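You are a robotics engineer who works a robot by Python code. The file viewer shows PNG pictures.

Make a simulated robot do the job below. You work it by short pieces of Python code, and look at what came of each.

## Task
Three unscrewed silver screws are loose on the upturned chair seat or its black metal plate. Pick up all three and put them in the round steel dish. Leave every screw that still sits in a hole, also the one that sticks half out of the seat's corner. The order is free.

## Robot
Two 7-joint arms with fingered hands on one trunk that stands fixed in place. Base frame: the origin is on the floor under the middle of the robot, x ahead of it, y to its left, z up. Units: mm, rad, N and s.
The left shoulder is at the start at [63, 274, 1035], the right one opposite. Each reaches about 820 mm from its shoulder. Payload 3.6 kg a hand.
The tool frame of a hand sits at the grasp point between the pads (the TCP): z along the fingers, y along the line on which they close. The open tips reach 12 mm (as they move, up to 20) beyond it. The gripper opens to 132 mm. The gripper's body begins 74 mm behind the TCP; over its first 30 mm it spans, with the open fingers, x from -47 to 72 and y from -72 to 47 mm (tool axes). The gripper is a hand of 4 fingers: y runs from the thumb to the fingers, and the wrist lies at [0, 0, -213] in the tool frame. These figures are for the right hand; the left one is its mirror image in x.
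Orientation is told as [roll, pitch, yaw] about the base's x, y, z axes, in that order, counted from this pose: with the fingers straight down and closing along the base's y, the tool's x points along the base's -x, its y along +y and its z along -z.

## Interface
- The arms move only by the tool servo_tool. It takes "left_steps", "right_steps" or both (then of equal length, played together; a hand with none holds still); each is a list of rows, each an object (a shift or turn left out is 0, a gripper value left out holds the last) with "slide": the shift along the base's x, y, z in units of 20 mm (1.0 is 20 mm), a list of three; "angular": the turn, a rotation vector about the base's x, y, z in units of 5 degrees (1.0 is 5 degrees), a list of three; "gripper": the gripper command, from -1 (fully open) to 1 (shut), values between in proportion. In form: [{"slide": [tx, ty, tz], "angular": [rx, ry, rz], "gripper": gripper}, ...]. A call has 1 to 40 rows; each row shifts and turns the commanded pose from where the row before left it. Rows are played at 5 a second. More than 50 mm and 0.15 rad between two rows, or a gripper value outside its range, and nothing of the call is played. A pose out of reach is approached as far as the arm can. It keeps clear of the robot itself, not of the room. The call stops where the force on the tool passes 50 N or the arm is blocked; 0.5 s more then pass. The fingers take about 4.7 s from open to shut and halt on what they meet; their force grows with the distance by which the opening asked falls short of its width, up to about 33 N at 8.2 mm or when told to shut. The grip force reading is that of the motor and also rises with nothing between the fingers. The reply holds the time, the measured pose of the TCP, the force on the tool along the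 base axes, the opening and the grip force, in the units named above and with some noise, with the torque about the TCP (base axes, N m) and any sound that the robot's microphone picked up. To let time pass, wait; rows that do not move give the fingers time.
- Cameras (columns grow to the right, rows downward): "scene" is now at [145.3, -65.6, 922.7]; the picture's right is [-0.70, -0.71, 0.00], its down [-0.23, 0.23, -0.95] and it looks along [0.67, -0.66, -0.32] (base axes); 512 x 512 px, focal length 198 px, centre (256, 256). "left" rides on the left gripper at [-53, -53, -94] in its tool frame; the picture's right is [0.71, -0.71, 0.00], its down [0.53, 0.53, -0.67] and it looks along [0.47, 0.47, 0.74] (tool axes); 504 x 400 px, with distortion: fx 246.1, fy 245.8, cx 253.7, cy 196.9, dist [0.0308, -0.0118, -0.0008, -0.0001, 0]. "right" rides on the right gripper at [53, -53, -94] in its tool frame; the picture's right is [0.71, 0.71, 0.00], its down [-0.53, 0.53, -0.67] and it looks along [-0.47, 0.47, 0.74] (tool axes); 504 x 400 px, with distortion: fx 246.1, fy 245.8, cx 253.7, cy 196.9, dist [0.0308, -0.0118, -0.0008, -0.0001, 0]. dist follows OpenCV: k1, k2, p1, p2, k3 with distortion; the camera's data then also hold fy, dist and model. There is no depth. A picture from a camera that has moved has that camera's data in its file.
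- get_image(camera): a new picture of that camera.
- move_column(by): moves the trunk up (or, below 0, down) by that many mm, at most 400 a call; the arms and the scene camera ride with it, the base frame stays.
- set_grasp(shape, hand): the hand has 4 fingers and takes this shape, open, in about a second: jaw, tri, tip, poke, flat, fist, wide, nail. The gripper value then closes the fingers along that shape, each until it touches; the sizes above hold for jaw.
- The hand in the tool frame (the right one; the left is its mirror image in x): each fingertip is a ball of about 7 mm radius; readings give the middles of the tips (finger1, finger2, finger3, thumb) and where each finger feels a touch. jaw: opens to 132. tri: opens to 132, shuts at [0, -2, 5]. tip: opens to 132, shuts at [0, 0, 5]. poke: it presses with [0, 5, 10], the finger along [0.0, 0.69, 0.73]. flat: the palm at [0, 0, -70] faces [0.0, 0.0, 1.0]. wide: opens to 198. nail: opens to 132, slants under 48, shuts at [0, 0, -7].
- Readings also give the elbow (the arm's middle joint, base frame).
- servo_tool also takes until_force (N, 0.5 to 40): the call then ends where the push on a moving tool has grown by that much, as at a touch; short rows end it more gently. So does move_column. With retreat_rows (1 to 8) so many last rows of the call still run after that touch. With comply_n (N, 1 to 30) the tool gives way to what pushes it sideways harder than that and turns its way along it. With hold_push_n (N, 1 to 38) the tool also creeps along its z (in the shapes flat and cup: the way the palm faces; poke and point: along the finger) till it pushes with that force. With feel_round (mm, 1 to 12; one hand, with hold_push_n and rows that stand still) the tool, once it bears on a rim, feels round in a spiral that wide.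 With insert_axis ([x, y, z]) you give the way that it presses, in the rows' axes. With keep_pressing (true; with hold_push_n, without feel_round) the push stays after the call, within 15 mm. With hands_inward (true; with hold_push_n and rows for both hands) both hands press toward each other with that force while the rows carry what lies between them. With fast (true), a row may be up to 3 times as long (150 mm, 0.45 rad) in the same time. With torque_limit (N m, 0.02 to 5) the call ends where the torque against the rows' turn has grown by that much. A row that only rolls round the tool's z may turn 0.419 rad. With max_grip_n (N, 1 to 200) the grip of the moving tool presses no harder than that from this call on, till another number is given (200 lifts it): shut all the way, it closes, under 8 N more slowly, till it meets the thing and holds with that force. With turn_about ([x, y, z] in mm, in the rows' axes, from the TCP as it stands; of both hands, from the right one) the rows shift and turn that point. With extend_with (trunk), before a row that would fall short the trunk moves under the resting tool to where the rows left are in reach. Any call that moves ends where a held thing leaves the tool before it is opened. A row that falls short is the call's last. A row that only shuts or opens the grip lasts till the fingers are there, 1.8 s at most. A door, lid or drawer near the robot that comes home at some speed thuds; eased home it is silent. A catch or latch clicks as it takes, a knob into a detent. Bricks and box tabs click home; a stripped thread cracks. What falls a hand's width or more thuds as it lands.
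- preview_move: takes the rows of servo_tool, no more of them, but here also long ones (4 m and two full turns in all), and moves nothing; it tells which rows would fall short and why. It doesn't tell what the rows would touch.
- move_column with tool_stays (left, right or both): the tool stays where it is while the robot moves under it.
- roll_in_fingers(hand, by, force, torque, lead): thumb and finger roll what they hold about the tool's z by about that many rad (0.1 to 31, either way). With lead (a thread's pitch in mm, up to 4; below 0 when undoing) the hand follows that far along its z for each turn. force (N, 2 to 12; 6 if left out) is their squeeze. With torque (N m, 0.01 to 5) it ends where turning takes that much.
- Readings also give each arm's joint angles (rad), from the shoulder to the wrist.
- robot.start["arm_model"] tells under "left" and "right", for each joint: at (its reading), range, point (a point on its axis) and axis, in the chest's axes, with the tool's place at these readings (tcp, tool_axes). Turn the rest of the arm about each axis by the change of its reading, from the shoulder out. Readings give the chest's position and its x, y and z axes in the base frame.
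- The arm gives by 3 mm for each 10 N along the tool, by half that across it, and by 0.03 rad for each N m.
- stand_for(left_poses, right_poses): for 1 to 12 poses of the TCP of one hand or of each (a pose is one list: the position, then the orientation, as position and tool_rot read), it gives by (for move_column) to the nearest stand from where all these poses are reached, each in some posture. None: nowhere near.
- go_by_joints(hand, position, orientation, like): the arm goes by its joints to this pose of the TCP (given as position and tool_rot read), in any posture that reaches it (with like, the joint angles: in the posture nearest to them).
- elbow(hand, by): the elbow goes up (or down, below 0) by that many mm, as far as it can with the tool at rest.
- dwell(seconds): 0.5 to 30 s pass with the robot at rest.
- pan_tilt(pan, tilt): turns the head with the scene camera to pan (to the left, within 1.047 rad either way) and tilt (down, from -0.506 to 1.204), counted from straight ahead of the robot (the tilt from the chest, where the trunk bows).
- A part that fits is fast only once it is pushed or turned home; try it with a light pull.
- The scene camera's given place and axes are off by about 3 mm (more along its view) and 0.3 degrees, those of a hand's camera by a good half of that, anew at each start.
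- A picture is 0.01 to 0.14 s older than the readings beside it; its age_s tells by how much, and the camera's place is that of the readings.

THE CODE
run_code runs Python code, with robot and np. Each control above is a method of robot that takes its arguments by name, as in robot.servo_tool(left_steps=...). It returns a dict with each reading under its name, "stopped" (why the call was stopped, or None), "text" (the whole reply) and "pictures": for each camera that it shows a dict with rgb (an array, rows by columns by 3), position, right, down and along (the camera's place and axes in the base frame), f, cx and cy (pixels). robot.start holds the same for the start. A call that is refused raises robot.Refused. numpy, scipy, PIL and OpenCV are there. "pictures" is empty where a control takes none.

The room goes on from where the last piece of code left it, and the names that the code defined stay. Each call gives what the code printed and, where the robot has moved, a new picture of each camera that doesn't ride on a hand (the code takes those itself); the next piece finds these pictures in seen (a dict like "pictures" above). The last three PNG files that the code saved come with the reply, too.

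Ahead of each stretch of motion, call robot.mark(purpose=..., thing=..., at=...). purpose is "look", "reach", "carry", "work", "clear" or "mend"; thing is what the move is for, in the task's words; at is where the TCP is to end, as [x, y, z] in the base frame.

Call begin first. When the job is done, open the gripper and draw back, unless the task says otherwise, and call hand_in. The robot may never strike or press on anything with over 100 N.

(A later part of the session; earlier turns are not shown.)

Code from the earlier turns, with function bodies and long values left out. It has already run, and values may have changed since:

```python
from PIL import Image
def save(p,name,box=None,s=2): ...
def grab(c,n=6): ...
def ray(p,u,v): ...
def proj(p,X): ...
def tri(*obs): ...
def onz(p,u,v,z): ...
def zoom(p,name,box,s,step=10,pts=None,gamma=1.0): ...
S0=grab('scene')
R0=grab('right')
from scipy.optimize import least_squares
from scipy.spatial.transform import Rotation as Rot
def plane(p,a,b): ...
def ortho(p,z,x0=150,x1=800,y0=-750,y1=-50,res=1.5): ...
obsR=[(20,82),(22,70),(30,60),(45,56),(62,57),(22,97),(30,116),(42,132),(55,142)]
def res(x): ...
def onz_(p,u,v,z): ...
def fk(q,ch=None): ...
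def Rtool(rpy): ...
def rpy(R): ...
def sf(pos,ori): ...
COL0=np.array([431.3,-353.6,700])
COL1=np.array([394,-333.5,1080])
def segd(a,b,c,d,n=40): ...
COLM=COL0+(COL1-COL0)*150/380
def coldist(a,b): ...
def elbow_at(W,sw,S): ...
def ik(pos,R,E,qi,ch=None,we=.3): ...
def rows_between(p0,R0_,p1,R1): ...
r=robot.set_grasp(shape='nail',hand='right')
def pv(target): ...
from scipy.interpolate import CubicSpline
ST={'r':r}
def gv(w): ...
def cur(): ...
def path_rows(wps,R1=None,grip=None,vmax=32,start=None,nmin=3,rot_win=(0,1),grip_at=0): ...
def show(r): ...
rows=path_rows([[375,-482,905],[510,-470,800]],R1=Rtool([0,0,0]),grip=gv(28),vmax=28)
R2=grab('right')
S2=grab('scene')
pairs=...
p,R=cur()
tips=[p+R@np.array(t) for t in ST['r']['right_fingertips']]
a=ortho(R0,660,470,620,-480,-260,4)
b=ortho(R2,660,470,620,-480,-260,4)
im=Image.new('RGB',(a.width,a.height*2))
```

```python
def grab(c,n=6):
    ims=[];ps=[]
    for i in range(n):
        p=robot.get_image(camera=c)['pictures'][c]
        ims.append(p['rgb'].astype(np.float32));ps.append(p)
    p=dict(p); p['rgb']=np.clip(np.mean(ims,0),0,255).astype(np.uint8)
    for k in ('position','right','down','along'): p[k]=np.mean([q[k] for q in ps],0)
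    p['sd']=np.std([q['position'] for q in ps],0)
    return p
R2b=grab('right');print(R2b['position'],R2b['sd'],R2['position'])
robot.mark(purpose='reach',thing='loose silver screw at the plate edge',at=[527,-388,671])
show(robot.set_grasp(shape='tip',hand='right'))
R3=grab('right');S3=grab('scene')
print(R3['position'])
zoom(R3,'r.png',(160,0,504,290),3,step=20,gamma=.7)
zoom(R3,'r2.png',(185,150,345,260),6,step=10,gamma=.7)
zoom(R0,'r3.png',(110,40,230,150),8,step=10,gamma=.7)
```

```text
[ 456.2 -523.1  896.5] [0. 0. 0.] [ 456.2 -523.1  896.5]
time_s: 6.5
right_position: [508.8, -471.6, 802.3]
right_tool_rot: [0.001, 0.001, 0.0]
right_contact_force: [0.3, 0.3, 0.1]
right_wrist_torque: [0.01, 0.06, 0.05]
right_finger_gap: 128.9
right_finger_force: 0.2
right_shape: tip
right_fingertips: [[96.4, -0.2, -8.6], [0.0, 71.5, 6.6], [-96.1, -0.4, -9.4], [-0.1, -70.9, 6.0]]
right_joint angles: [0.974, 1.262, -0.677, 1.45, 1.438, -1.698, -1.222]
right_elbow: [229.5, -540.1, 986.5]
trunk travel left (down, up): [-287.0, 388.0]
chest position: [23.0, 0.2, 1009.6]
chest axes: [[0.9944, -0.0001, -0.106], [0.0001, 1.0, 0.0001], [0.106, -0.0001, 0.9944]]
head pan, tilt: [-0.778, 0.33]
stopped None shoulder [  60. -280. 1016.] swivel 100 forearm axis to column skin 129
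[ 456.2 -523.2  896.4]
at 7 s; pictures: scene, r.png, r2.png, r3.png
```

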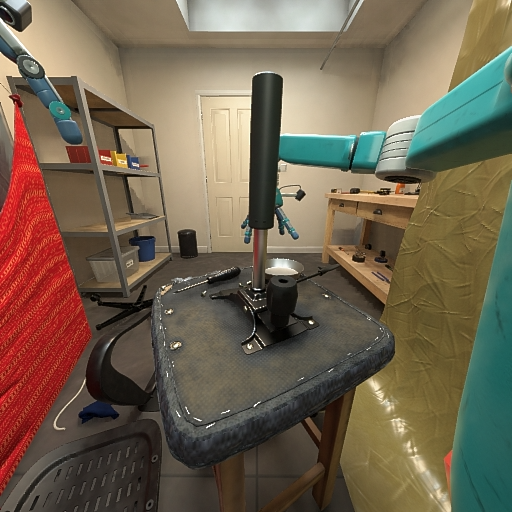

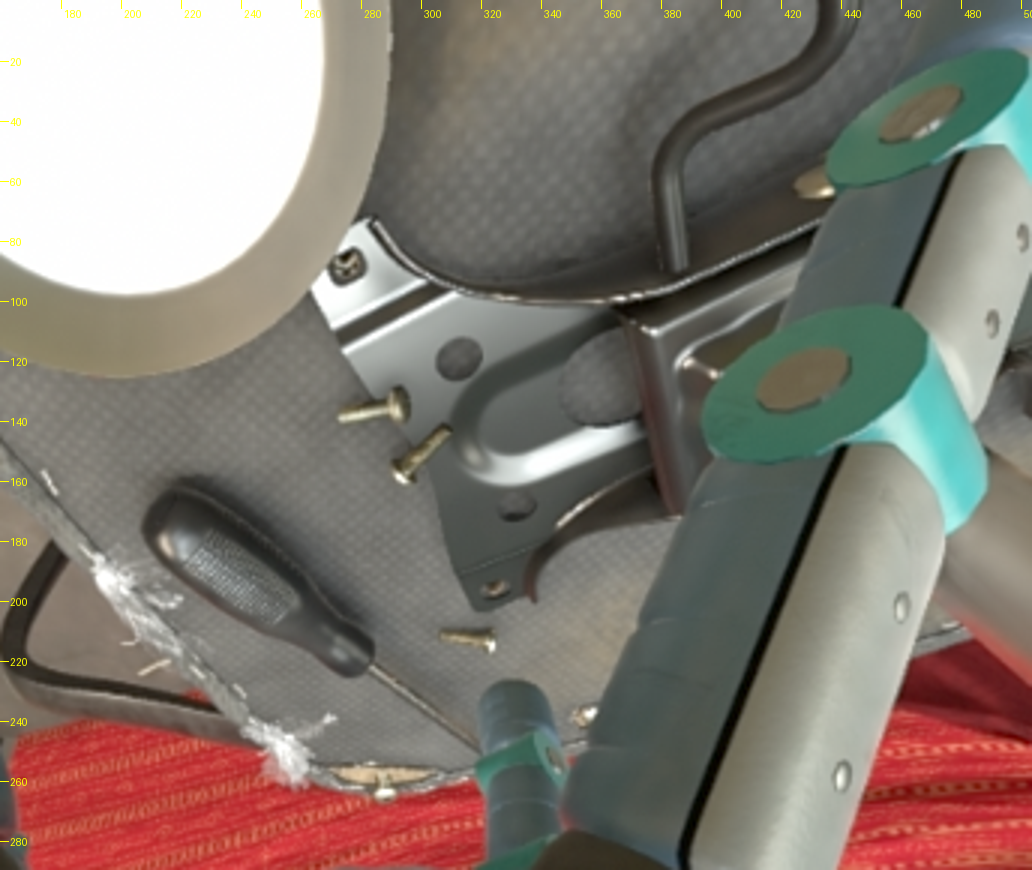

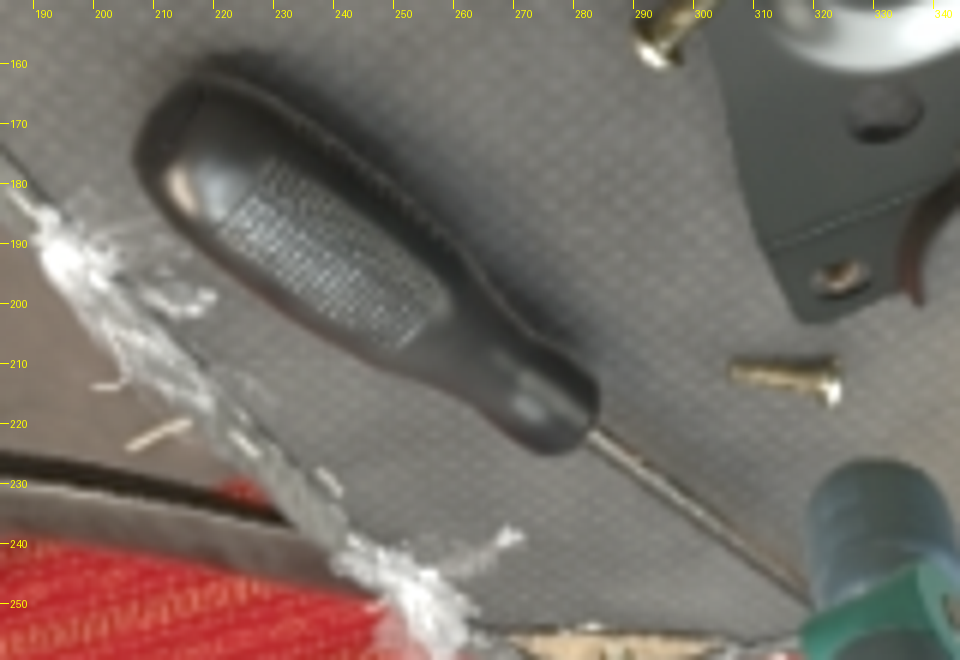

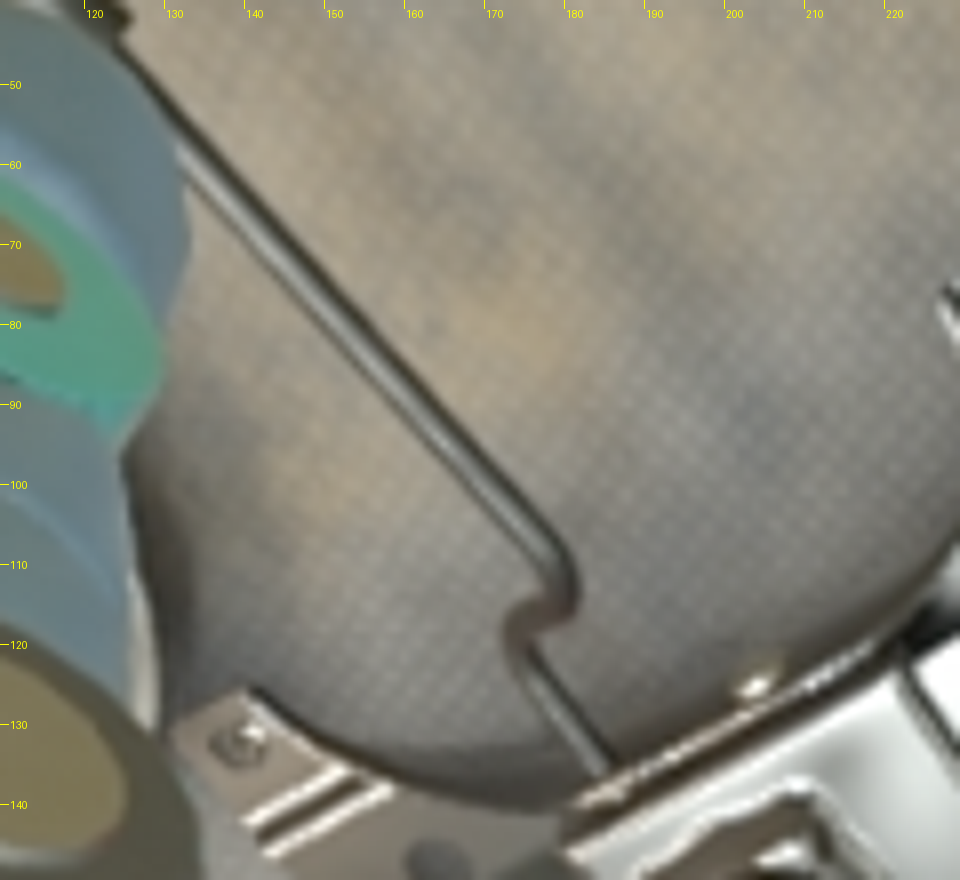

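```python
# lever: curve in R3 matched to curve in R0 by ray distance
c0=np.array([(186,137),(180,128.5),(175.5,122),(174.2,119),(174.8,116.8),(177,116),(179.3,115),(179.8,112.5),(177.5,108),(165,94),(150,77.5),(133,59),(123,47.5)])
t=np.linspace(0,len(c0)-1,400);c0d=np.stack([np.interp(t,np.arange(len(c0)),c0[:,i]) for i in (0,1)],1)
for uv in [(384.5,88),(383,72),(382,60),(384,50),(392,41),(405,35),(420,29),(431,21),(437,10),(438.5,1)]:
    es=[tri((R0,*a),(R3,*uv)) for a in c0d];e=np.array([x[1][0] for x in es]);i=e.argmin()
    print(uv,c0d[i].round(1),es[i])
print('rivet',tri((R0,203.8,124.5),(R3,431,60)))
print('box corner',tri((R0,181,146),(R3,374,110)))
print('flange end',tri((R0,140.3,126),(R3,284,72)))
print('ferrule',tri((R0,167,205.2),(R3,281,220.3)),tri((S0,207.5,280.3),(R3,281,220.3)))
print('butt',tri((S0,238.5,270),(R3,212,169)))
for z in (672,675,678): print(z,[onz(R3,u,v,z) for u,v in ((212,169),(222,176),(240,189),(255,200),(266,208.5),(276,216))])
def rad(p,a,b,X): 
    o,d1=ray(p,*a);_,d2=ray(p,*b);return np.arccos(d1@d2)/2*np.linalg.norm(X-o)
print(rad(R3,(246,176),(229,200),onz(R3,237,188,675)),rad(R3,(269,202),(260,215),onz(R3,265,208,675)),rad(R3,(280,209),(270,223),onz(R3,275,216,675)))
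obs3=[(289.5,0),(289,30),(285,58),(275,80),(262,98),(245,112),(220,123),(200,125),(180,123),(162,118)]
def res(x):
    cx,cy,z,r=x
    o=[np.hypot(*(onz_(R3,u,v,z)[:2]-[cx,cy]))-r for u,v in obs3]
    o+=[(np.hypot(*(onz_(R0,u,v,z)[:2]-[cx,cy]))-r)/2 for u,v in obsR]
    return o
f=least_squares(res,[520,-540,690,70]);print('dish',f.x.round(1),np.round(f.fun,1))
```

```text
(384.5, 88) [185.1 135.7] (array([ 429.9, -399. ,  686.9]), [0.0, 0.0])
(383, 72) [180.4 129.1] (array([ 425.3, -411.2,  686.8]), [0.1, 0.1])
(382, 60) [177.1 124.2] (array([ 422. , -419.6,  686.7]), [0.1, 0.1])
(384, 50) [174.8 120.4] (array([ 418.2, -425.7,  688.3]), [0.0, 0.0])
(392, 41) [174.5 117.7] (array([ 412.5, -428.8,  692.2]), [0.0, 0.0])
(405, 35) [174.7 117.1] (array([ 406.8, -429.9,  700.6]), [0.0, 0.0])
(420, 29) [174.8 116.8] (array([ 401.3, -430.8,  709.8]), [0.0, 0.0])
(431, 21) [179.6 113.4] (array([ 393.8, -428.4,  706.2]), [0.0, 0.0])
(437, 10) [178.5 110. ] (array([ 389.8, -432.4,  707.8]), [0.0, 0.0])
(438.5, 1) [176.7 107.2] (array([ 387.8, -436.6,  708.3]), [0.1, 0.1])
rivet (array([ 394.7, -388.6,  680.3]), [0.8, 0.8])
box corner (array([ 444.9, -394.4,  696.7]), [0.2, 0.2])
flange end (array([ 482.1, -459.6,  664. ]), [0.3, 0.3])
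ferrule (array([ 597.4, -331.8,  680.2]), [0.4, 0.4]) (array([ 602.7, -325.1,  674. ]), [1.6, 1.6])
butt (array([ 604.5, -441.1,  670.5]), [1.9, 1.9])
672 [array([ 601.6, -442.9,  672. ]), array([ 601.2, -428.8,  672. ]), array([ 600.9, -401.1,  672. ]), array([ 600.8, -375.9,  672. ]), array([ 601.3, -355.4,  672. ]), array([ 601.5, -335.9,  672. ])]
675 [array([ 599.6, -443.9,  675. ]), array([ 599.2, -430. ,  675. ]), array([ 598.9, -402.8,  675. ]), array([ 598.9, -377.8,  675. ]), array([ 599.4, -357.6,  675. ]), array([ 599.5, -338.4,  675. ])]
678 [array([ 597.7, -445. ,  678. ]), array([ 597.3, -431.3,  678. ]), array([ 597. , -404.4,  678. ]), array([ 597. , -379.8,  678. ]), array([ 597.4, -359.9,  678. ]), array([ 597.6, -340.9,  678. ])]
17.199302604444625 9.960070677839834 11.176475807092347
dish [ 506.8 -538.7  697.2   71.5] [-1.  -0.7  0.8  0.5  0.5 -0.  -0.2 -0.7 -0.6 -0.2 -1.5 -0.5  0.6  0.9
  1.5 -1.8 -0.4  2.   2.5]
at 7 s; pictures: none, as the robot has not moved
```

```python
zoom(R3,'r.png',(270,60,420,210),7,step=10,gamma=.55)
zoom(S0,'s.png',(200,275,270,325),14,step=5,gamma=.5)
zoom(R0,'r3.png',(130,110,215,165),12,step=5,gamma=.6)
```

```text
at 7 s; pictures: r.png, s.png, r3.png
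```

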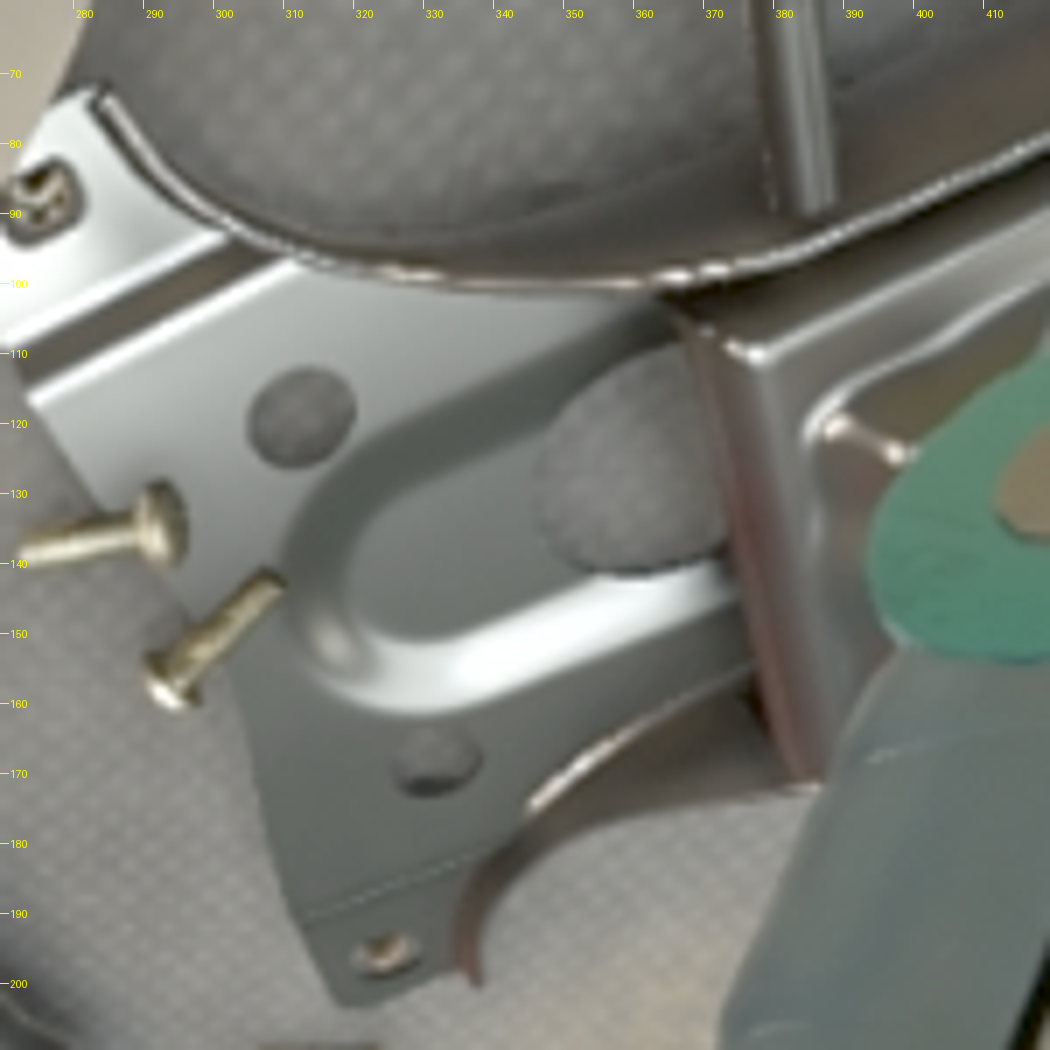

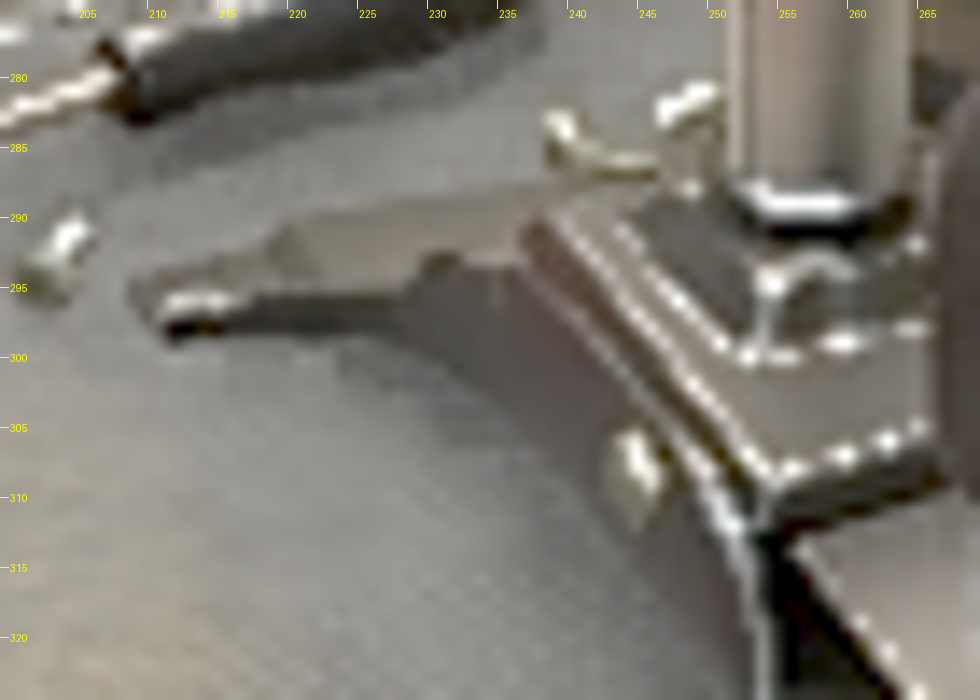

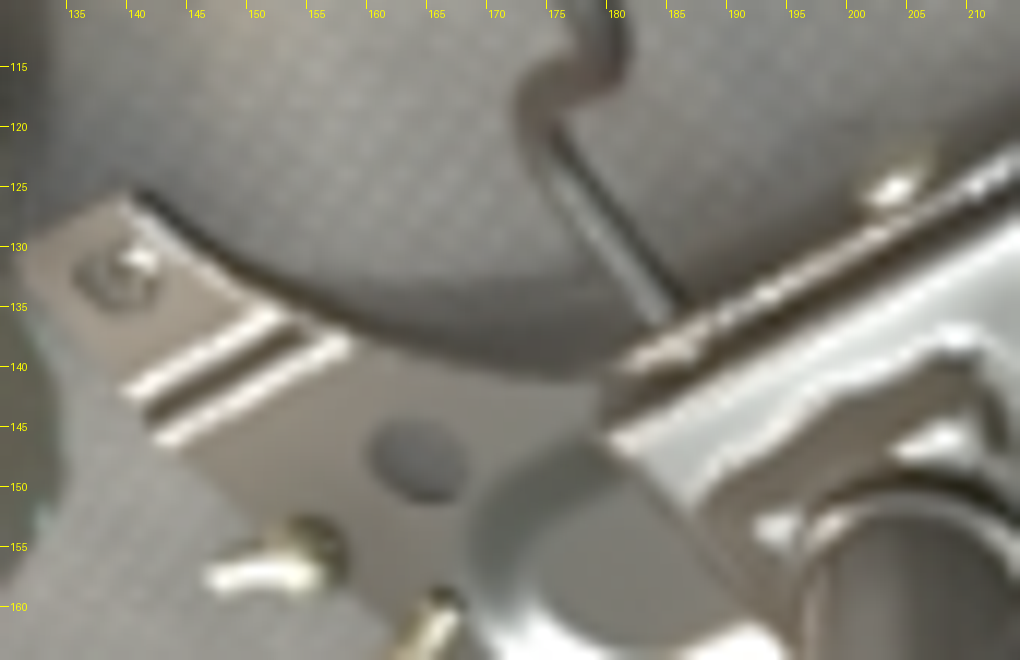

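```python
def dens(c,n=300):
    c=np.array(c,float);t=np.linspace(0,len(c)-1,n);return np.stack([np.interp(t,np.arange(len(c)),c[:,i]) for i in range(c.shape[1])],1)
c0d=dens([(140,126),(146,131),(153,135.5),(160,138.5),(168,140.3),(175,141),(180,140.5),(186,138),(194,133.5),(203,128.7)])
FL=[]
for uv in [(284,73),(292,84),(302,92),(315,97.3),(330,99.7),(345,100.3),(358,100),(370,98.5),(385,94.5),(400,88)]:
    es=[tri((R0,*a),(R3,*uv)) for a in c0d];e=np.array([x[1][0] for x in es]);i=e.argmin()
    print(uv,c0d[i].round(1),es[i]);FL.append(es[i][0])
print('step top',tri((R0,142.7,146.3),(R3,273.7,116.7)),'step foot',tri((R0,140,142.2),(R3,270,109)))
print('step top2',tri((R0,158.5,138),(R3,312,96.5)),'step foot2',tri((R0,152.7,135.5),(R3,301.5,93)))
FL=np.array(FL)
mid=np.array([498.9,-377,0]);nn=np.array([.291,.957,0])
FL2=FL-2*np.outer((FL-mid)@nn,nn)
def wall(c):
    c=dens(c,60);return np.concatenate([np.c_[c[:,:2],658+(c[:,2]-658)*k,np.full(len(c),1.)] for k in np.linspace(0,1,12)])
th=np.linspace(0,2*np.pi,150)
OB={'flange':np.r_[wall(FL),wall(FL2),wall([FL[7],FL2[7]])],
'lever':dens([(430,-399,687,4),(420,-424,687,4),(394,-430,706,4),(374,-528,715,4)],100),
'driver':dens([(599,-432,675,16),(599,-410,675,17.5),(599,-385,675,17),(599,-357,675,10),(599,-340,675,11.5),(599,-330,675,3),(600,-245,675,3)],150),
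'dish':np.concatenate([np.c_[508+rr*np.cos(th),-538+rr*np.sin(th),np.full(150,zz),np.ones(150)] for rr,zz in ((72,696),(67,684),(62,672),(57,660))]),
'column':np.r_[np.c_[dens([COL0,COLM],40),np.full(40,14)],np.c_[dens([COLM,COL1],40),np.full(40,26)]]}
def hand_pts(p,R):
    L={'idle1':dens([(96,0,-9,8),(33,0,-77,10)],30),'idle3':dens([(-96,0,-9,8),(-33,0,-77,10)],30),
       'palm':dens([(0,0,-110,48),(0,0,-160,38),(0,0,-213,40)],12),'cam':dens([(56,-56,-100,16),(70,-70,-120,18)],4)}
    return {k:np.c_[p+v[:,:3]@R.T,v[:,3]] for k,v in L.items()}
def clear(p,R,lim=15,zs=658.5):
    out={}
    for k,H in hand_pts(np.array(p,float),R).items():
        for o,Q in OB.items():
            d=(np.linalg.norm(H[:,None,:3]-Q[None,:,:3],axis=2)-H[:,None,3]-Q[None,:,3]).min()
            if d<lim: out[k+'-'+o]=round(float(d),1)
        d=(H[:,2]-H[:,3]).min()-zs
        if d<lim: out[k+'-seat']=round(float(d),1)
    return out
def Rg(yaw,lean,roll=0): return Rtool(np.radians([roll,lean,yaw]))  # lean>0: wrist toward the yaw direction
for zc in (667,671):
  for yaw in (15,20,25,30,35,40):
    for lean in (-3,-6,-8):
        R=Rg(yaw,lean);c=np.array([527,-388.5,zc]);print(zc,yaw,lean,clear(c-R[:,2]*5.5,R))
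```

```text
(284, 73) [140.2 126.2] (array([ 482.4, -459.4,  664.3]), [0.0, 0.0])
(292, 84) [146.2 131.1] (array([ 483.1, -447.7,  665. ]), [0.0, 0.0])
(302, 92) [152.3 135. ] (array([ 480.8, -436.7,  667.3]), [0.0, 0.0])
(315, 97.3) [158.6 137.9] (array([ 474.9, -426.4,  671.7]), [0.0, 0.0])
(330, 99.7) [164.9 139.6] (array([ 466.5, -417.6,  677.1]), [0.0, 0.0])
(345, 100.3) [170.1 140.5] (array([ 457.5, -411.1,  683.4]), [0.0, 0.0])
(358, 100) [174.3 140.9] (array([ 449.8, -406.4,  688.6]), [0.0, 0.0])
(370, 98.5) [177.8 140.7] (array([ 442.5, -403.1,  693. ]), [0.0, 0.0])
(385, 94.5) [175.4 141. ] (array([ 434.6, -408.2,  710.2]), [0.0, 0.0])
(400, 88) [171.  140.6] (array([ 427.9, -415.7,  727.2]), [0.0, 0.0])
step top (array([ 514.4, -437.2,  665.7]), [0.2, 0.2]) step foot (array([ 512.5, -444.4,  662.8]), [0.3, 0.3])
step top2 (array([ 477.1, -426.8,  668.2]), [0.7, 0.7]) step foot2 (array([ 481.9, -435.7,  666. ]), [0.1, 0.1])
667 15 -3 {'idle1-flange': -5.6, 'idle1-lever': 1.1, 'idle1-seat': 10.0, 'idle3-driver': 1.3}
667 15 -6 {'idle1-flange': -5.5, 'idle1-lever': 3.1, 'idle1-seat': 4.9, 'idle3-driver': 4.0}
667 15 -8 {'idle1-flange': -6.1, 'idle1-lever': 4.3, 'idle1-seat': 1.5, 'idle3-driver': 5.8}
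667 20 -3 {'idle1-flange': 1.1, 'idle1-lever': 5.6, 'idle1-seat': 10.0, 'idle3-driver': 1.7}
667 20 -6 {'idle1-flange': 0.5, 'idle1-lever': 7.6, 'idle1-seat': 4.9, 'idle3-driver': 4.4}
667 20 -8 {'idle1-flange': -0.1, 'idle1-lever': 8.8, 'idle1-seat': 1.5, 'idle3-driver': 6.3}
667 25 -3 {'idle1-flange': 6.9, 'idle1-lever': 10.6, 'idle1-seat': 10.0, 'idle3-driver': -0.6}
667 25 -6 {'idle1-flange': 5.6, 'idle1-lever': 12.6, 'idle1-seat': 4.9, 'idle3-driver': 2.3}
667 25 -8 {'idle1-flange': 4.9, 'idle1-lever': 13.8, 'idle1-seat': 1.5, 'idle3-driver': 4.5}
667 30 -3 {'idle1-flange': 11.6, 'idle1-seat': 10.0, 'idle3-driver': -4.0}
667 30 -6 {'idle1-flange': 10.1, 'idle1-seat': 4.9, 'idle3-driver': -0.5}
667 30 -8 {'idle1-flange': 9.3, 'idle1-seat': 1.5, 'idle3-driver': 2.1}
667 35 -3 {'idle1-seat': 10.0, 'idle3-driver': -5.1}
667 35 -6 {'idle1-flange': 14.2, 'idle1-seat': 4.9, 'idle3-driver': -1.4}
667 35 -8 {'idle1-flange': 13.2, 'idle1-seat': 1.5, 'idle3-driver': 1.3}
667 40 -3 {'idle1-seat': 10.0, 'idle3-driver': -2.4}
667 40 -6 {'idle1-seat': 4.9, 'idle3-driver': 0.9}
667 40 -8 {'idle1-seat': 1.5, 'idle3-driver': 3.3}
671 15 -3 {'idle1-flange': -6.0, 'idle1-lever': -1.0, 'idle1-seat': 14.0, 'idle3-driver': 4.3}
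671 15 -6 {'idle1-flange': -6.2, 'idle1-lever': 1.1, 'idle1-seat': 8.9, 'idle3-driver': 7.0}
671 15 -8 {'idle1-flange': -5.5, 'idle1-lever': 2.5, 'idle1-seat': 5.5, 'idle3-driver': 8.9}
671 20 -3 {'idle1-flange': 1.2, 'idle1-lever': 3.6, 'idle1-seat': 14.0, 'idle3-driver': 4.6}
671 20 -6 {'idle1-flange': 1.0, 'idle1-lever': 5.7, 'idle1-seat': 8.9, 'idle3-driver': 7.5}
671 20 -8 {'idle1-flange': 1.0, 'idle1-lever': 7.0, 'idle1-seat': 5.5, 'idle3-driver': 9.5}
671 25 -3 {'idle1-flange': 8.8, 'idle1-lever': 9.1, 'idle1-seat': 14.0, 'idle3-driver': 2.2}
671 25 -6 {'idle1-flange': 7.4, 'idle1-lever': 10.9, 'idle1-seat': 8.9, 'idle3-driver': 5.5}
671 25 -8 {'idle1-flange': 6.6, 'idle1-lever': 12.1, 'idle1-seat': 5.5, 'idle3-driver': 7.9}
671 30 -3 {'idle1-flange': 13.7, 'idle1-seat': 14.0, 'idle3-driver': -0.8}
671 30 -6 {'idle1-flange': 12.1, 'idle1-seat': 8.9, 'idle3-driver': 3.1}
671 30 -8 {'idle1-flange': 11.2, 'idle1-seat': 5.5, 'idle3-driver': 5.8}
671 35 -3 {'idle1-seat': 14.0, 'idle3-driver': -1.7}
671 35 -6 {'idle1-seat': 8.9, 'idle3-driver': 2.3}
671 35 -8 {'idle1-seat': 5.5, 'idle3-driver': 5.1}
671 40 -3 {'idle1-seat': 14.0, 'idle3-driver': 0.6}
671 40 -6 {'idle1-seat': 8.9, 'idle3-driver': 4.3}
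671 40 -8 {'idle1-seat': 5.5, 'idle3-driver': 6.9}
at 7 s; pictures: none, as the robot has not moved
```

```python
FL[8]=(430,-397,694);FL[9]=(380,-382,694);FL2=FL-2*np.outer((FL-mid)@nn,nn)
OB['flange']=np.r_[wall(FL),wall(FL2),wall([FL[7],FL2[7]])]
def check(rows,start=None,lim=15):
    p,R=start or cur();worst={}
    for i,row in enumerate(rows):
        p=p+20*np.array(row.get('slide',[0,0,0]));R=Rot.from_rotvec(np.radians(5*np.array(row.get('angular',[0,0,0])))).as_matrix()@R
        for k,v in clear(p,R,lim).items():
            if v<worst.get(k,(99,))[0]: worst[k]=(v,i)
    return p.round(1),worst
RB=Rg(25,-7)
cB=np.array([527,-388.5,668.])
hov=cB-RB[:,2]*5.5+[0,0,32]
rows=path_rows([[524,-408,760],hov],R1=RB,grip=gv(22),vmax=11,rot_win=(0,.8))
print(len(rows),check(rows))
print(robot.preview_move(right_steps=rows)['text'])
show(robot.servo_tool(right_steps=rows))
R4=grab('right');S4=grab('scene')
save(R4,'r.png');save(S4,'s.png',(170,150,400,340),4)
```

```text
19 (array([ 526.4, -388.8,  705.5]), {'idle1-lever': (13.2, 18)})
every row is in reach
right fingertips at the last pose, as now bent (base frame): [[439.0, -428.0, 702.0], [497.0, -323.0, 699.0], [612.0, -348.0, 726.0], [557.0, -452.0, 699.0]]
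time_s: 10.8
right_position: [525.7, -386.9, 705.8]
right_tool_rot: [0.001, -0.124, 0.437]
right_contact_force: [0.3, 0.1, -0.4]
right_wrist_torque: [-0.01, -0.02, -0.04]
right_finger_gap: 21.5
right_finger_force: 0.0
right_shape: tip
right_fingertips: [[92.0, -0.3, -6.1], [0.7, 17.7, 4.7], [-91.7, -0.2, -6.1], [0.1, -19.3, 6.3]]
right_joint angles: [0.86, 1.101, -0.745, 1.553, 1.281, -1.44, -1.475]
right_elbow: [238.7, -520.7, 928.8]
right joints allow a turn about the tool's z of: [4.887, -1.571]
trunk travel left (down, up): [-287.0, 388.0]
chest position: [23.0, 0.2, 1009.6]
chest axes: [[0.9944, 0.0, -0.106], [0.0, 1.0, 0.0001], [0.106, -0.0001, 0.9944]]
head pan, tilt: [-0.778, 0.33]
stopped None shoulder [  58. -280. 1014.] swivel 101 forearm axis to column skin 64
at 11 s; pictures: scene, r.png, s.png
```

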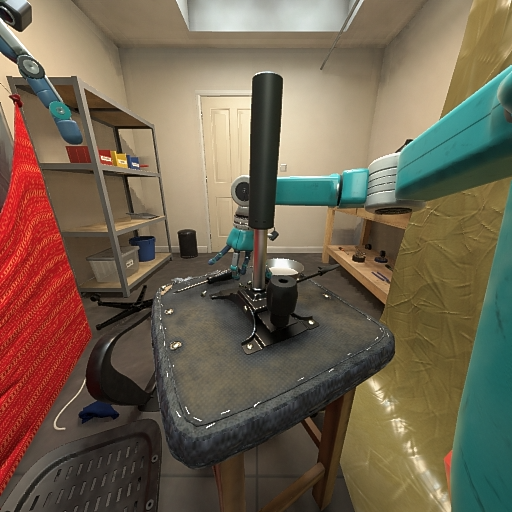

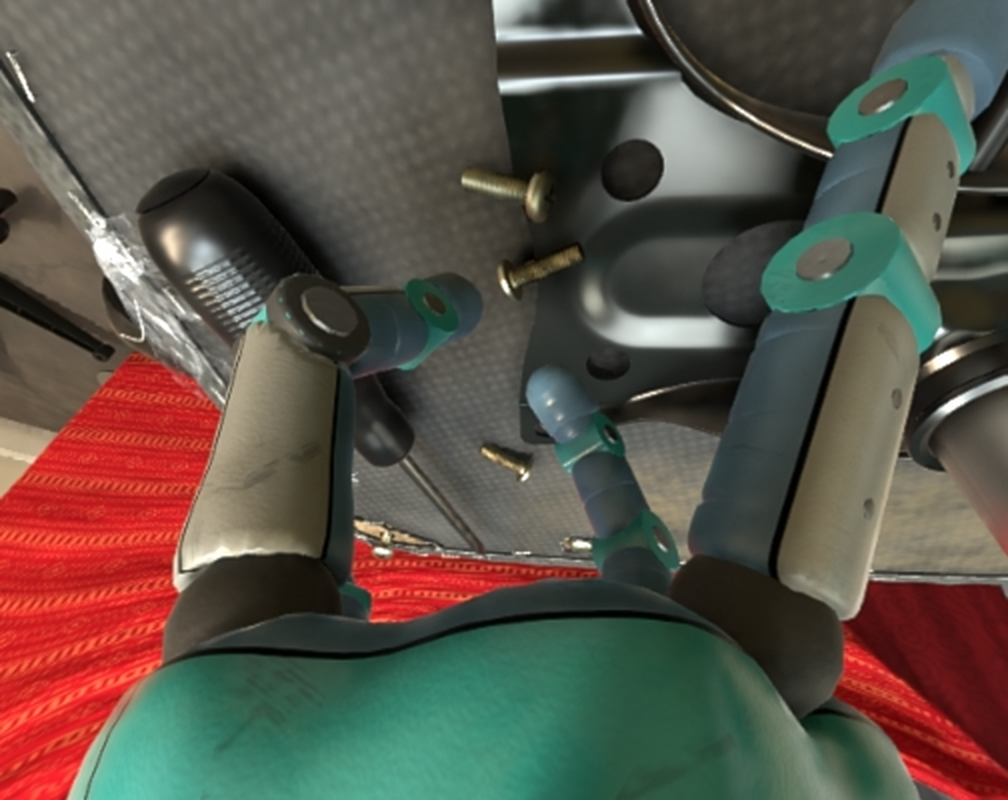

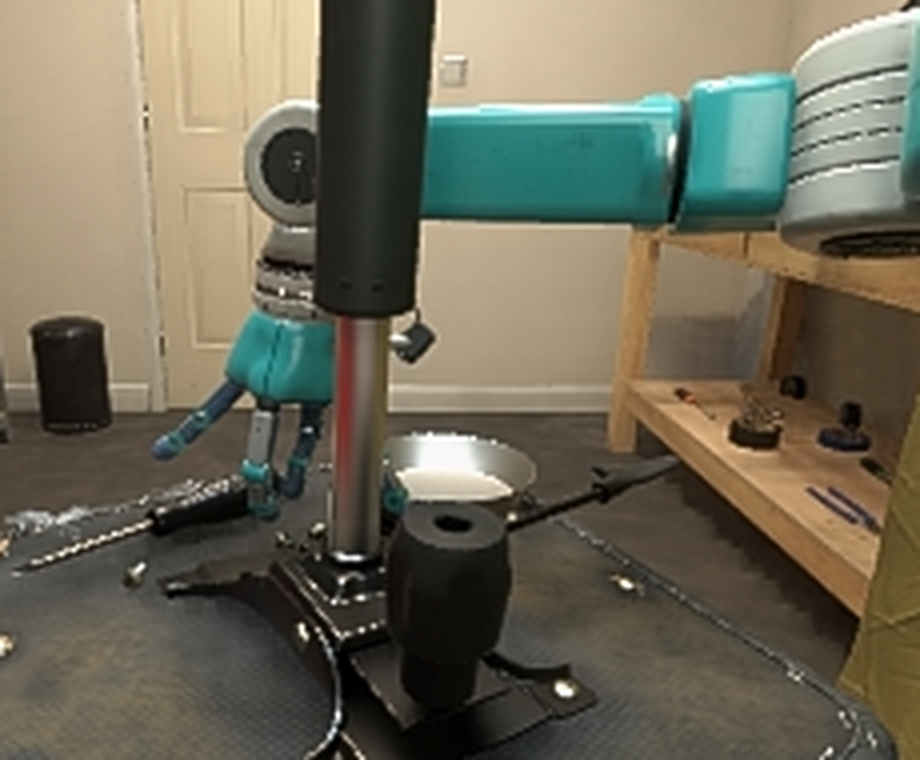

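```python
def tips_base(r=None):
    r=r or ST['r'];p=np.array(r['right_position']);R=Rtool(r['right_tool_rot'])
    return np.array([p+R@np.array(t) for t in r['right_fingertips']])
T=tips_base();print(T.round(1))
p,R=cur();print('cam in tool',R.T@(R4['position']-p))
zoom(R4,'r.png',(205,60,345,220),6.5,step=10,gamma=.6,pts=proj(R4,T))
zoom(R4,'r2.png',(222,75,302,160),12,step=5,gamma=.6)
```

```text
[[ 442.4 -426.1  700.5]
 [ 518.1 -370.9  701.1]
 [ 607.5 -348.9  723.2]
 [ 534.5 -404.1  699.5]]
cam in tool [ 53.82270841 -53.35354687 -93.12494347]
at 11 s; pictures: r.png, r2.png
```

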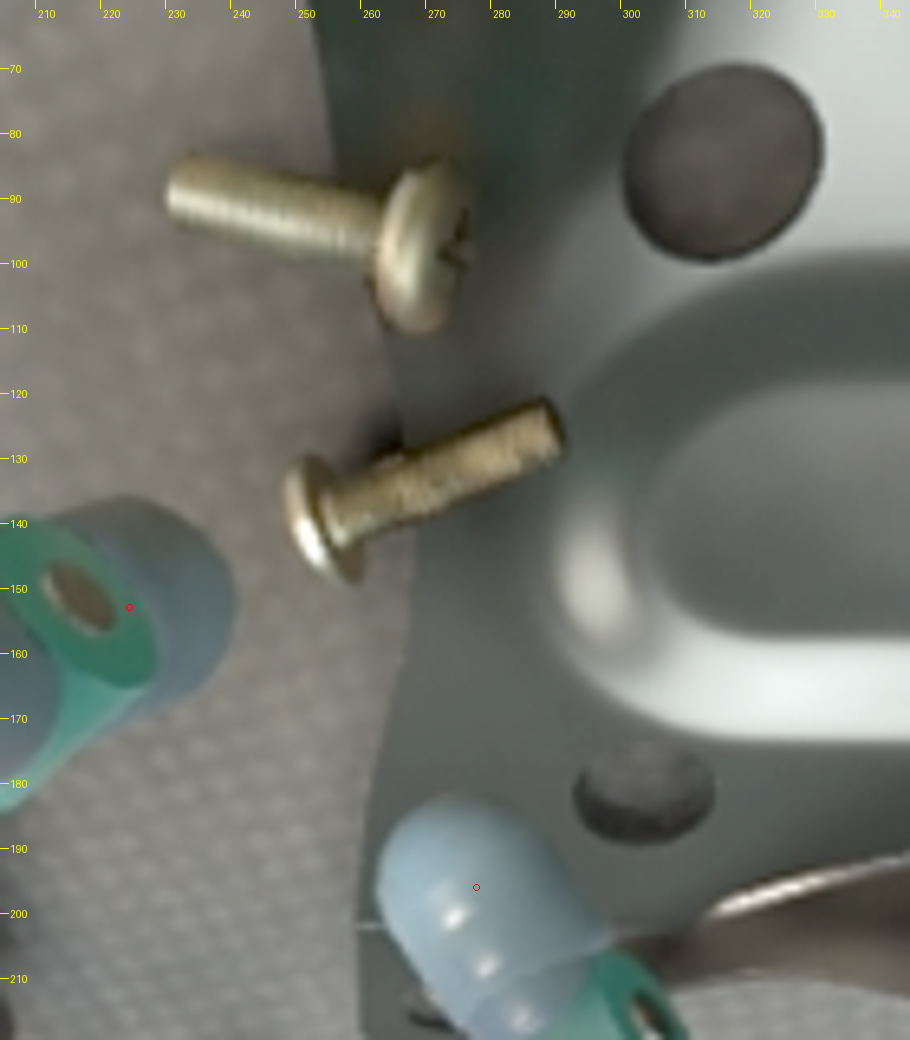

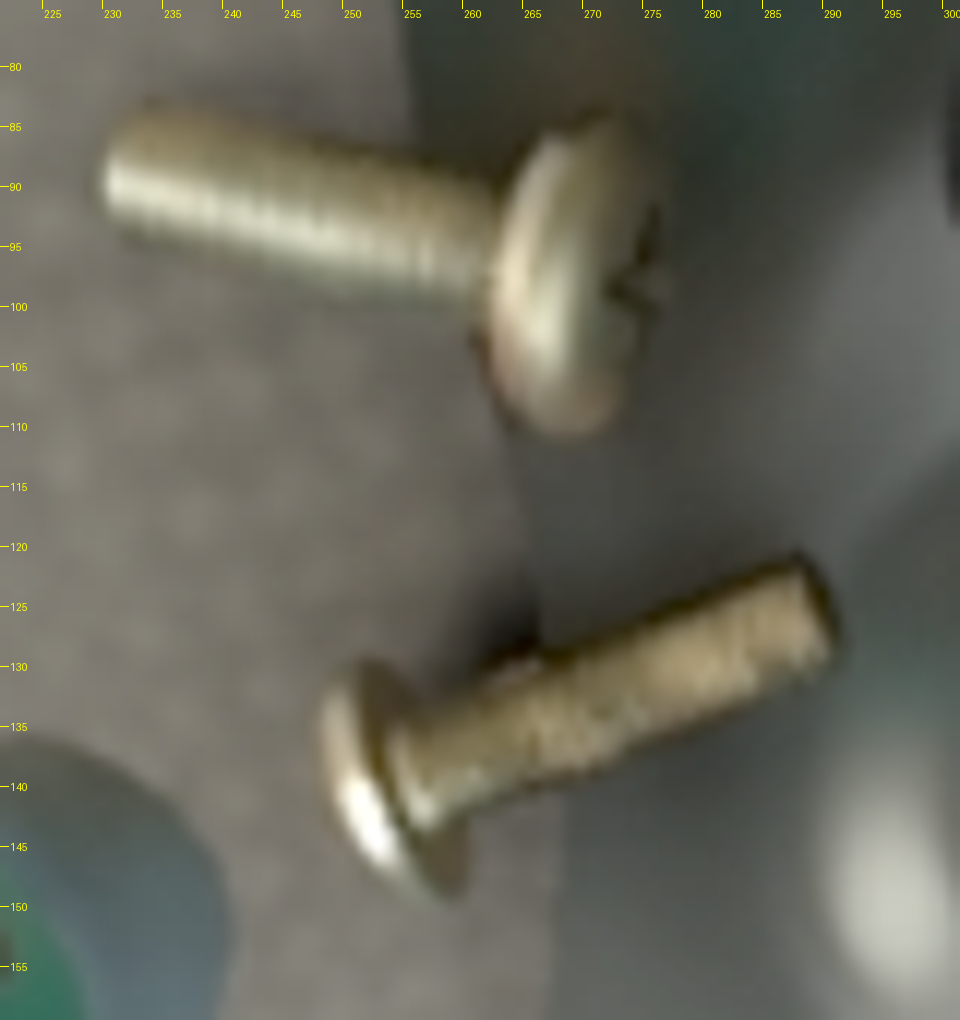

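```python
zoom(R4,'r.png',(165,195,305,295),7,step=10,gamma=.6)
obs={'holeR':[(R0,164.4,147.8),(R2,312.6,119),(R4,315.8,84.7)],
'holeL':[(R0,187,173.7),(R2,331.7,167.7),(R4,303.6,181.6)],
'Ahead':[(R0,155.6,155.8),(R2,292.5,134.6),(R4,269.3,97.6)],
'Atip':[(R0,147.3,157.3),(R2,273.2,137.7),(R4,232,88.6)],
'Bhead':[(R0,162,167.4),(R2,294,157),(R4,254.3,139.6),(S0,239.5,284.6)],
'Btip':[(R0,166.8,159.8),(R2,308.2,142.3),(R4,289,125.5)],
'Chead':[(R2,323.4,212.8),(R4,263,234),(S0,202.7,294.3)],
'Ctip':[(R0,185,199.7),(R2,306,211),(R4,241.5,225)],
'tabR':[(R0,139.2,132.6),(R2,275.7,88.5)],
'seatscrew':[(S0,168.3,311),(R0,227.5,217.5),(R2,356.5,239),(R4,289,272)],
'steptop':[(R0,142.7,146.3),(R3,273.7,116.7)],
}
for k,o in obs.items():
    print(k,tri(*o),tri(*[x for x in o if x[0] is R2 or x[0] is R4]) if any(x[0] is R4 for x in o) else '')
for z in (664,667,670):
    print(z,'Bhead',onz(R4,254.3,139.6,z),'Btip',onz(R4,289,125.5,z),'edge',[onz(R4,u,v,z)[:2] for u,v in ((255,80),(264,110),(268.5,147),(266,167),(260,190))])
```

```text
holeR (array([ 489.2, -408. ,  666.2]), [0.3, 0.4, 0.6]) (array([ 489.2, -408. ,  666.4]), [0.5, 0.5])
holeL (array([ 508.1, -346.1,  667.2]), [0.1, 0.3, 0.2]) (array([ 507.4, -349. ,  670.5]), [0.1, 0.1])
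Ahead (array([ 512.1, -411. ,  670.8]), [0.2, 0.7, 0.8]) (array([ 512.6, -410. ,  668.7]), [0.7, 0.7])
Atip (array([ 529.8, -419.5,  665.6]), [0.2, 0.9, 1.1]) (array([ 536.8, -410.7,  643.8]), [0.3, 0.3])
Bhead (array([ 531.2, -385.9,  664.8]), [2.3, 1.3, 1.8, 3.5]) (array([ 517.7, -408.7,  702.5]), [0.2, 0.2])
Btip (array([ 506.8, -391.6,  668.6]), [0.1, 0.6, 0.6]) (array([ 505.4, -396.2,  676.6]), [0.4, 0.4])
Chead (array([ 559.7, -284.5,  662. ]), [1.6, 1.5, 2.9]) (array([ 556.9, -289.5,  664.8]), [0.5, 0.5])
Ctip (array([ 570.9, -308.2,  665.4]), [0.3, 1.1, 1.1]) (array([ 568.8, -312.1,  668.8]), [1.0, 1.0])
tabR (array([ 496.3, -454.5,  662.3]), [0.3, 0.3]) 
seatscrew (array([ 558.4, -196. ,  655.8]), [3.2, 2.8, 0.2, 1.9]) (array([ 557. , -197.6,  656.8]), [1.0, 1.0])
steptop (array([ 514.4, -437.2,  665.7]), [0.2, 0.2]) 
664 Bhead [ 529.6 -385.3  664. ] Btip [ 507.2 -388.4  664. ] edge [array([ 517.2, -418.2]), array([ 517.9, -401.7]), array([ 523. , -377.7]), array([ 529.5, -362.7]), array([ 540.7, -343. ])]
667 Bhead [ 528.7 -387.2  667. ] Btip [ 506.8 -390.1  667. ] edge [array([ 516.5, -419.2]), array([ 517.2, -403.1]), array([ 522.2, -379.7]), array([ 528.6, -365.1]), array([ 539.5, -345.8])]
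670 Bhead [ 527.7 -389.   670. ] Btip [ 506.4 -391.9  670. ] edge [array([ 515.9, -420.3]), array([ 516.6, -404.5]), array([ 521.4, -381.7]), array([ 527.7, -367.5]), array([ 538.3, -348.6])]
at 11 s; pictures: r.png
```

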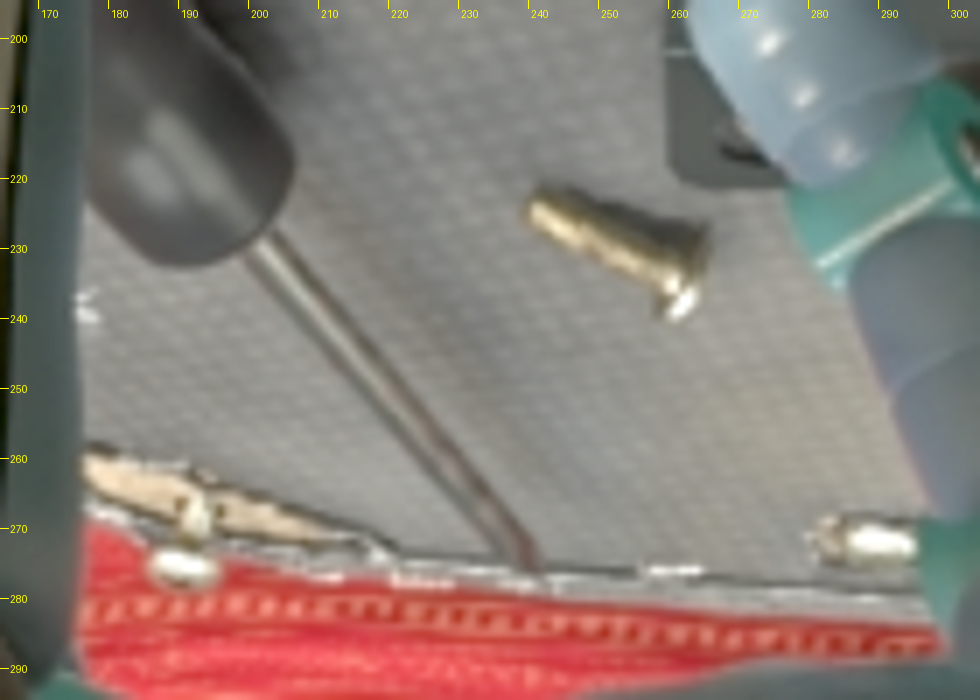

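```python
def hand_pts(p,R):
    ft=ST['r']['right_fingertips']
    L={'idle1':dens([(*ft[0],8),(33,0,-77,10)],30),'idle3':dens([(*ft[2],8),(-33,0,-77,10)],30),
       'palm':dens([(0,0,-110,48),(0,0,-160,38),(0,0,-213,40)],12),'cam':dens([(56,-56,-100,16),(70,-70,-120,18)],4)}
    return {k:np.c_[p+v[:,:3]@R.T,v[:,3]] for k,v in L.items()}
p,R=cur()
print(clear(p+[-8.6,-1.6,-28.6],R,zs=660.5))
for yaw in (25,27,29): print(yaw,clear(p+[-8.6,-1.6,-28.6],Rg(yaw,-7),zs=660.5))
robot.mark(purpose='reach',thing='loose silver screw at the plate edge',at=[517,-389,677])
rows=path_rows([p+[-6.5,-1.2,-9],p+[-8.6,-1.6,-20]],R1=Rg(26,-7.1),grip=gv(14),vmax=6)
print(len(rows),check(rows))
show(robot.servo_tool(right_steps=rows,until_force=3))
R5=grab('right');S5=grab('scene');T=tips_base();print(T.round(1))
save(R5,'r.png');zoom(R5,'r2.png',(190,90,320,220),7.5,gamma=.6,pts=proj(R5,T));save(S5,'s.png',(180,220,320,320),7)
```

```text
{'idle1-flange': 6.9, 'idle1-lever': 6.9, 'idle1-seat': 3.4, 'idle3-driver': 0.9}
25 {'idle1-flange': 6.9, 'idle1-lever': 6.8, 'idle1-seat': 3.5, 'idle3-driver': 0.8}
27 {'idle1-flange': 8.7, 'idle1-lever': 8.9, 'idle1-seat': 3.5, 'idle3-driver': 0.6}
29 {'idle1-flange': 10.4, 'idle1-lever': 11.1, 'idle1-seat': 3.5, 'idle3-driver': 0.5}
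6 (array([ 517.1, -388.5,  685.8]), {'idle1-flange': (11.2, 5), 'idle1-lever': (3.6, 3), 'idle3-driver': (9.4, 5), 'idle1-seat': (14.0, 5)})
time_s: 12.5
right_position: [516.7, -388.2, 685.4]
right_tool_rot: [0.003, -0.122, 0.454]
right_contact_force: [-0.6, -0.4, 0.2]
right_wrist_torque: [-0.03, 0.0, -0.01]
right_finger_gap: 14.6
right_finger_force: 0.1
right_shape: tip
right_fingertips: [[96.2, -0.3, -8.6], [-0.1, 13.5, 5.3], [-95.4, -0.5, -8.5], [0.8, -13.8, 5.0]]
right_joint angles: [0.819, 1.098, -0.756, 1.564, 1.262, -1.4, -1.489]
right_elbow: [230.3, -523.3, 919.3]
right joints allow a turn about the tool's z of: [5.061, -1.571]
trunk travel left (down, up): [-287.0, 388.0]
chest position: [23.0, 0.2, 1009.6]
chest axes: [[0.9944, 0.0, -0.106], [0.0, 1.0, 0.0001], [0.106, -0.0001, 0.9944]]
head pan, tilt: [-0.778, 0.33]
stopped None shoulder [  57. -280. 1013.] swivel 100 forearm axis to column skin 61
[[ 430.1 -430.8  682.2]
 [ 511.4 -375.7  680.2]
 [ 601.1 -347.6  705.4]
 [ 522.6 -400.7  680.3]]
at 12 s; pictures: scene, r.png, r2.png, s.png
```

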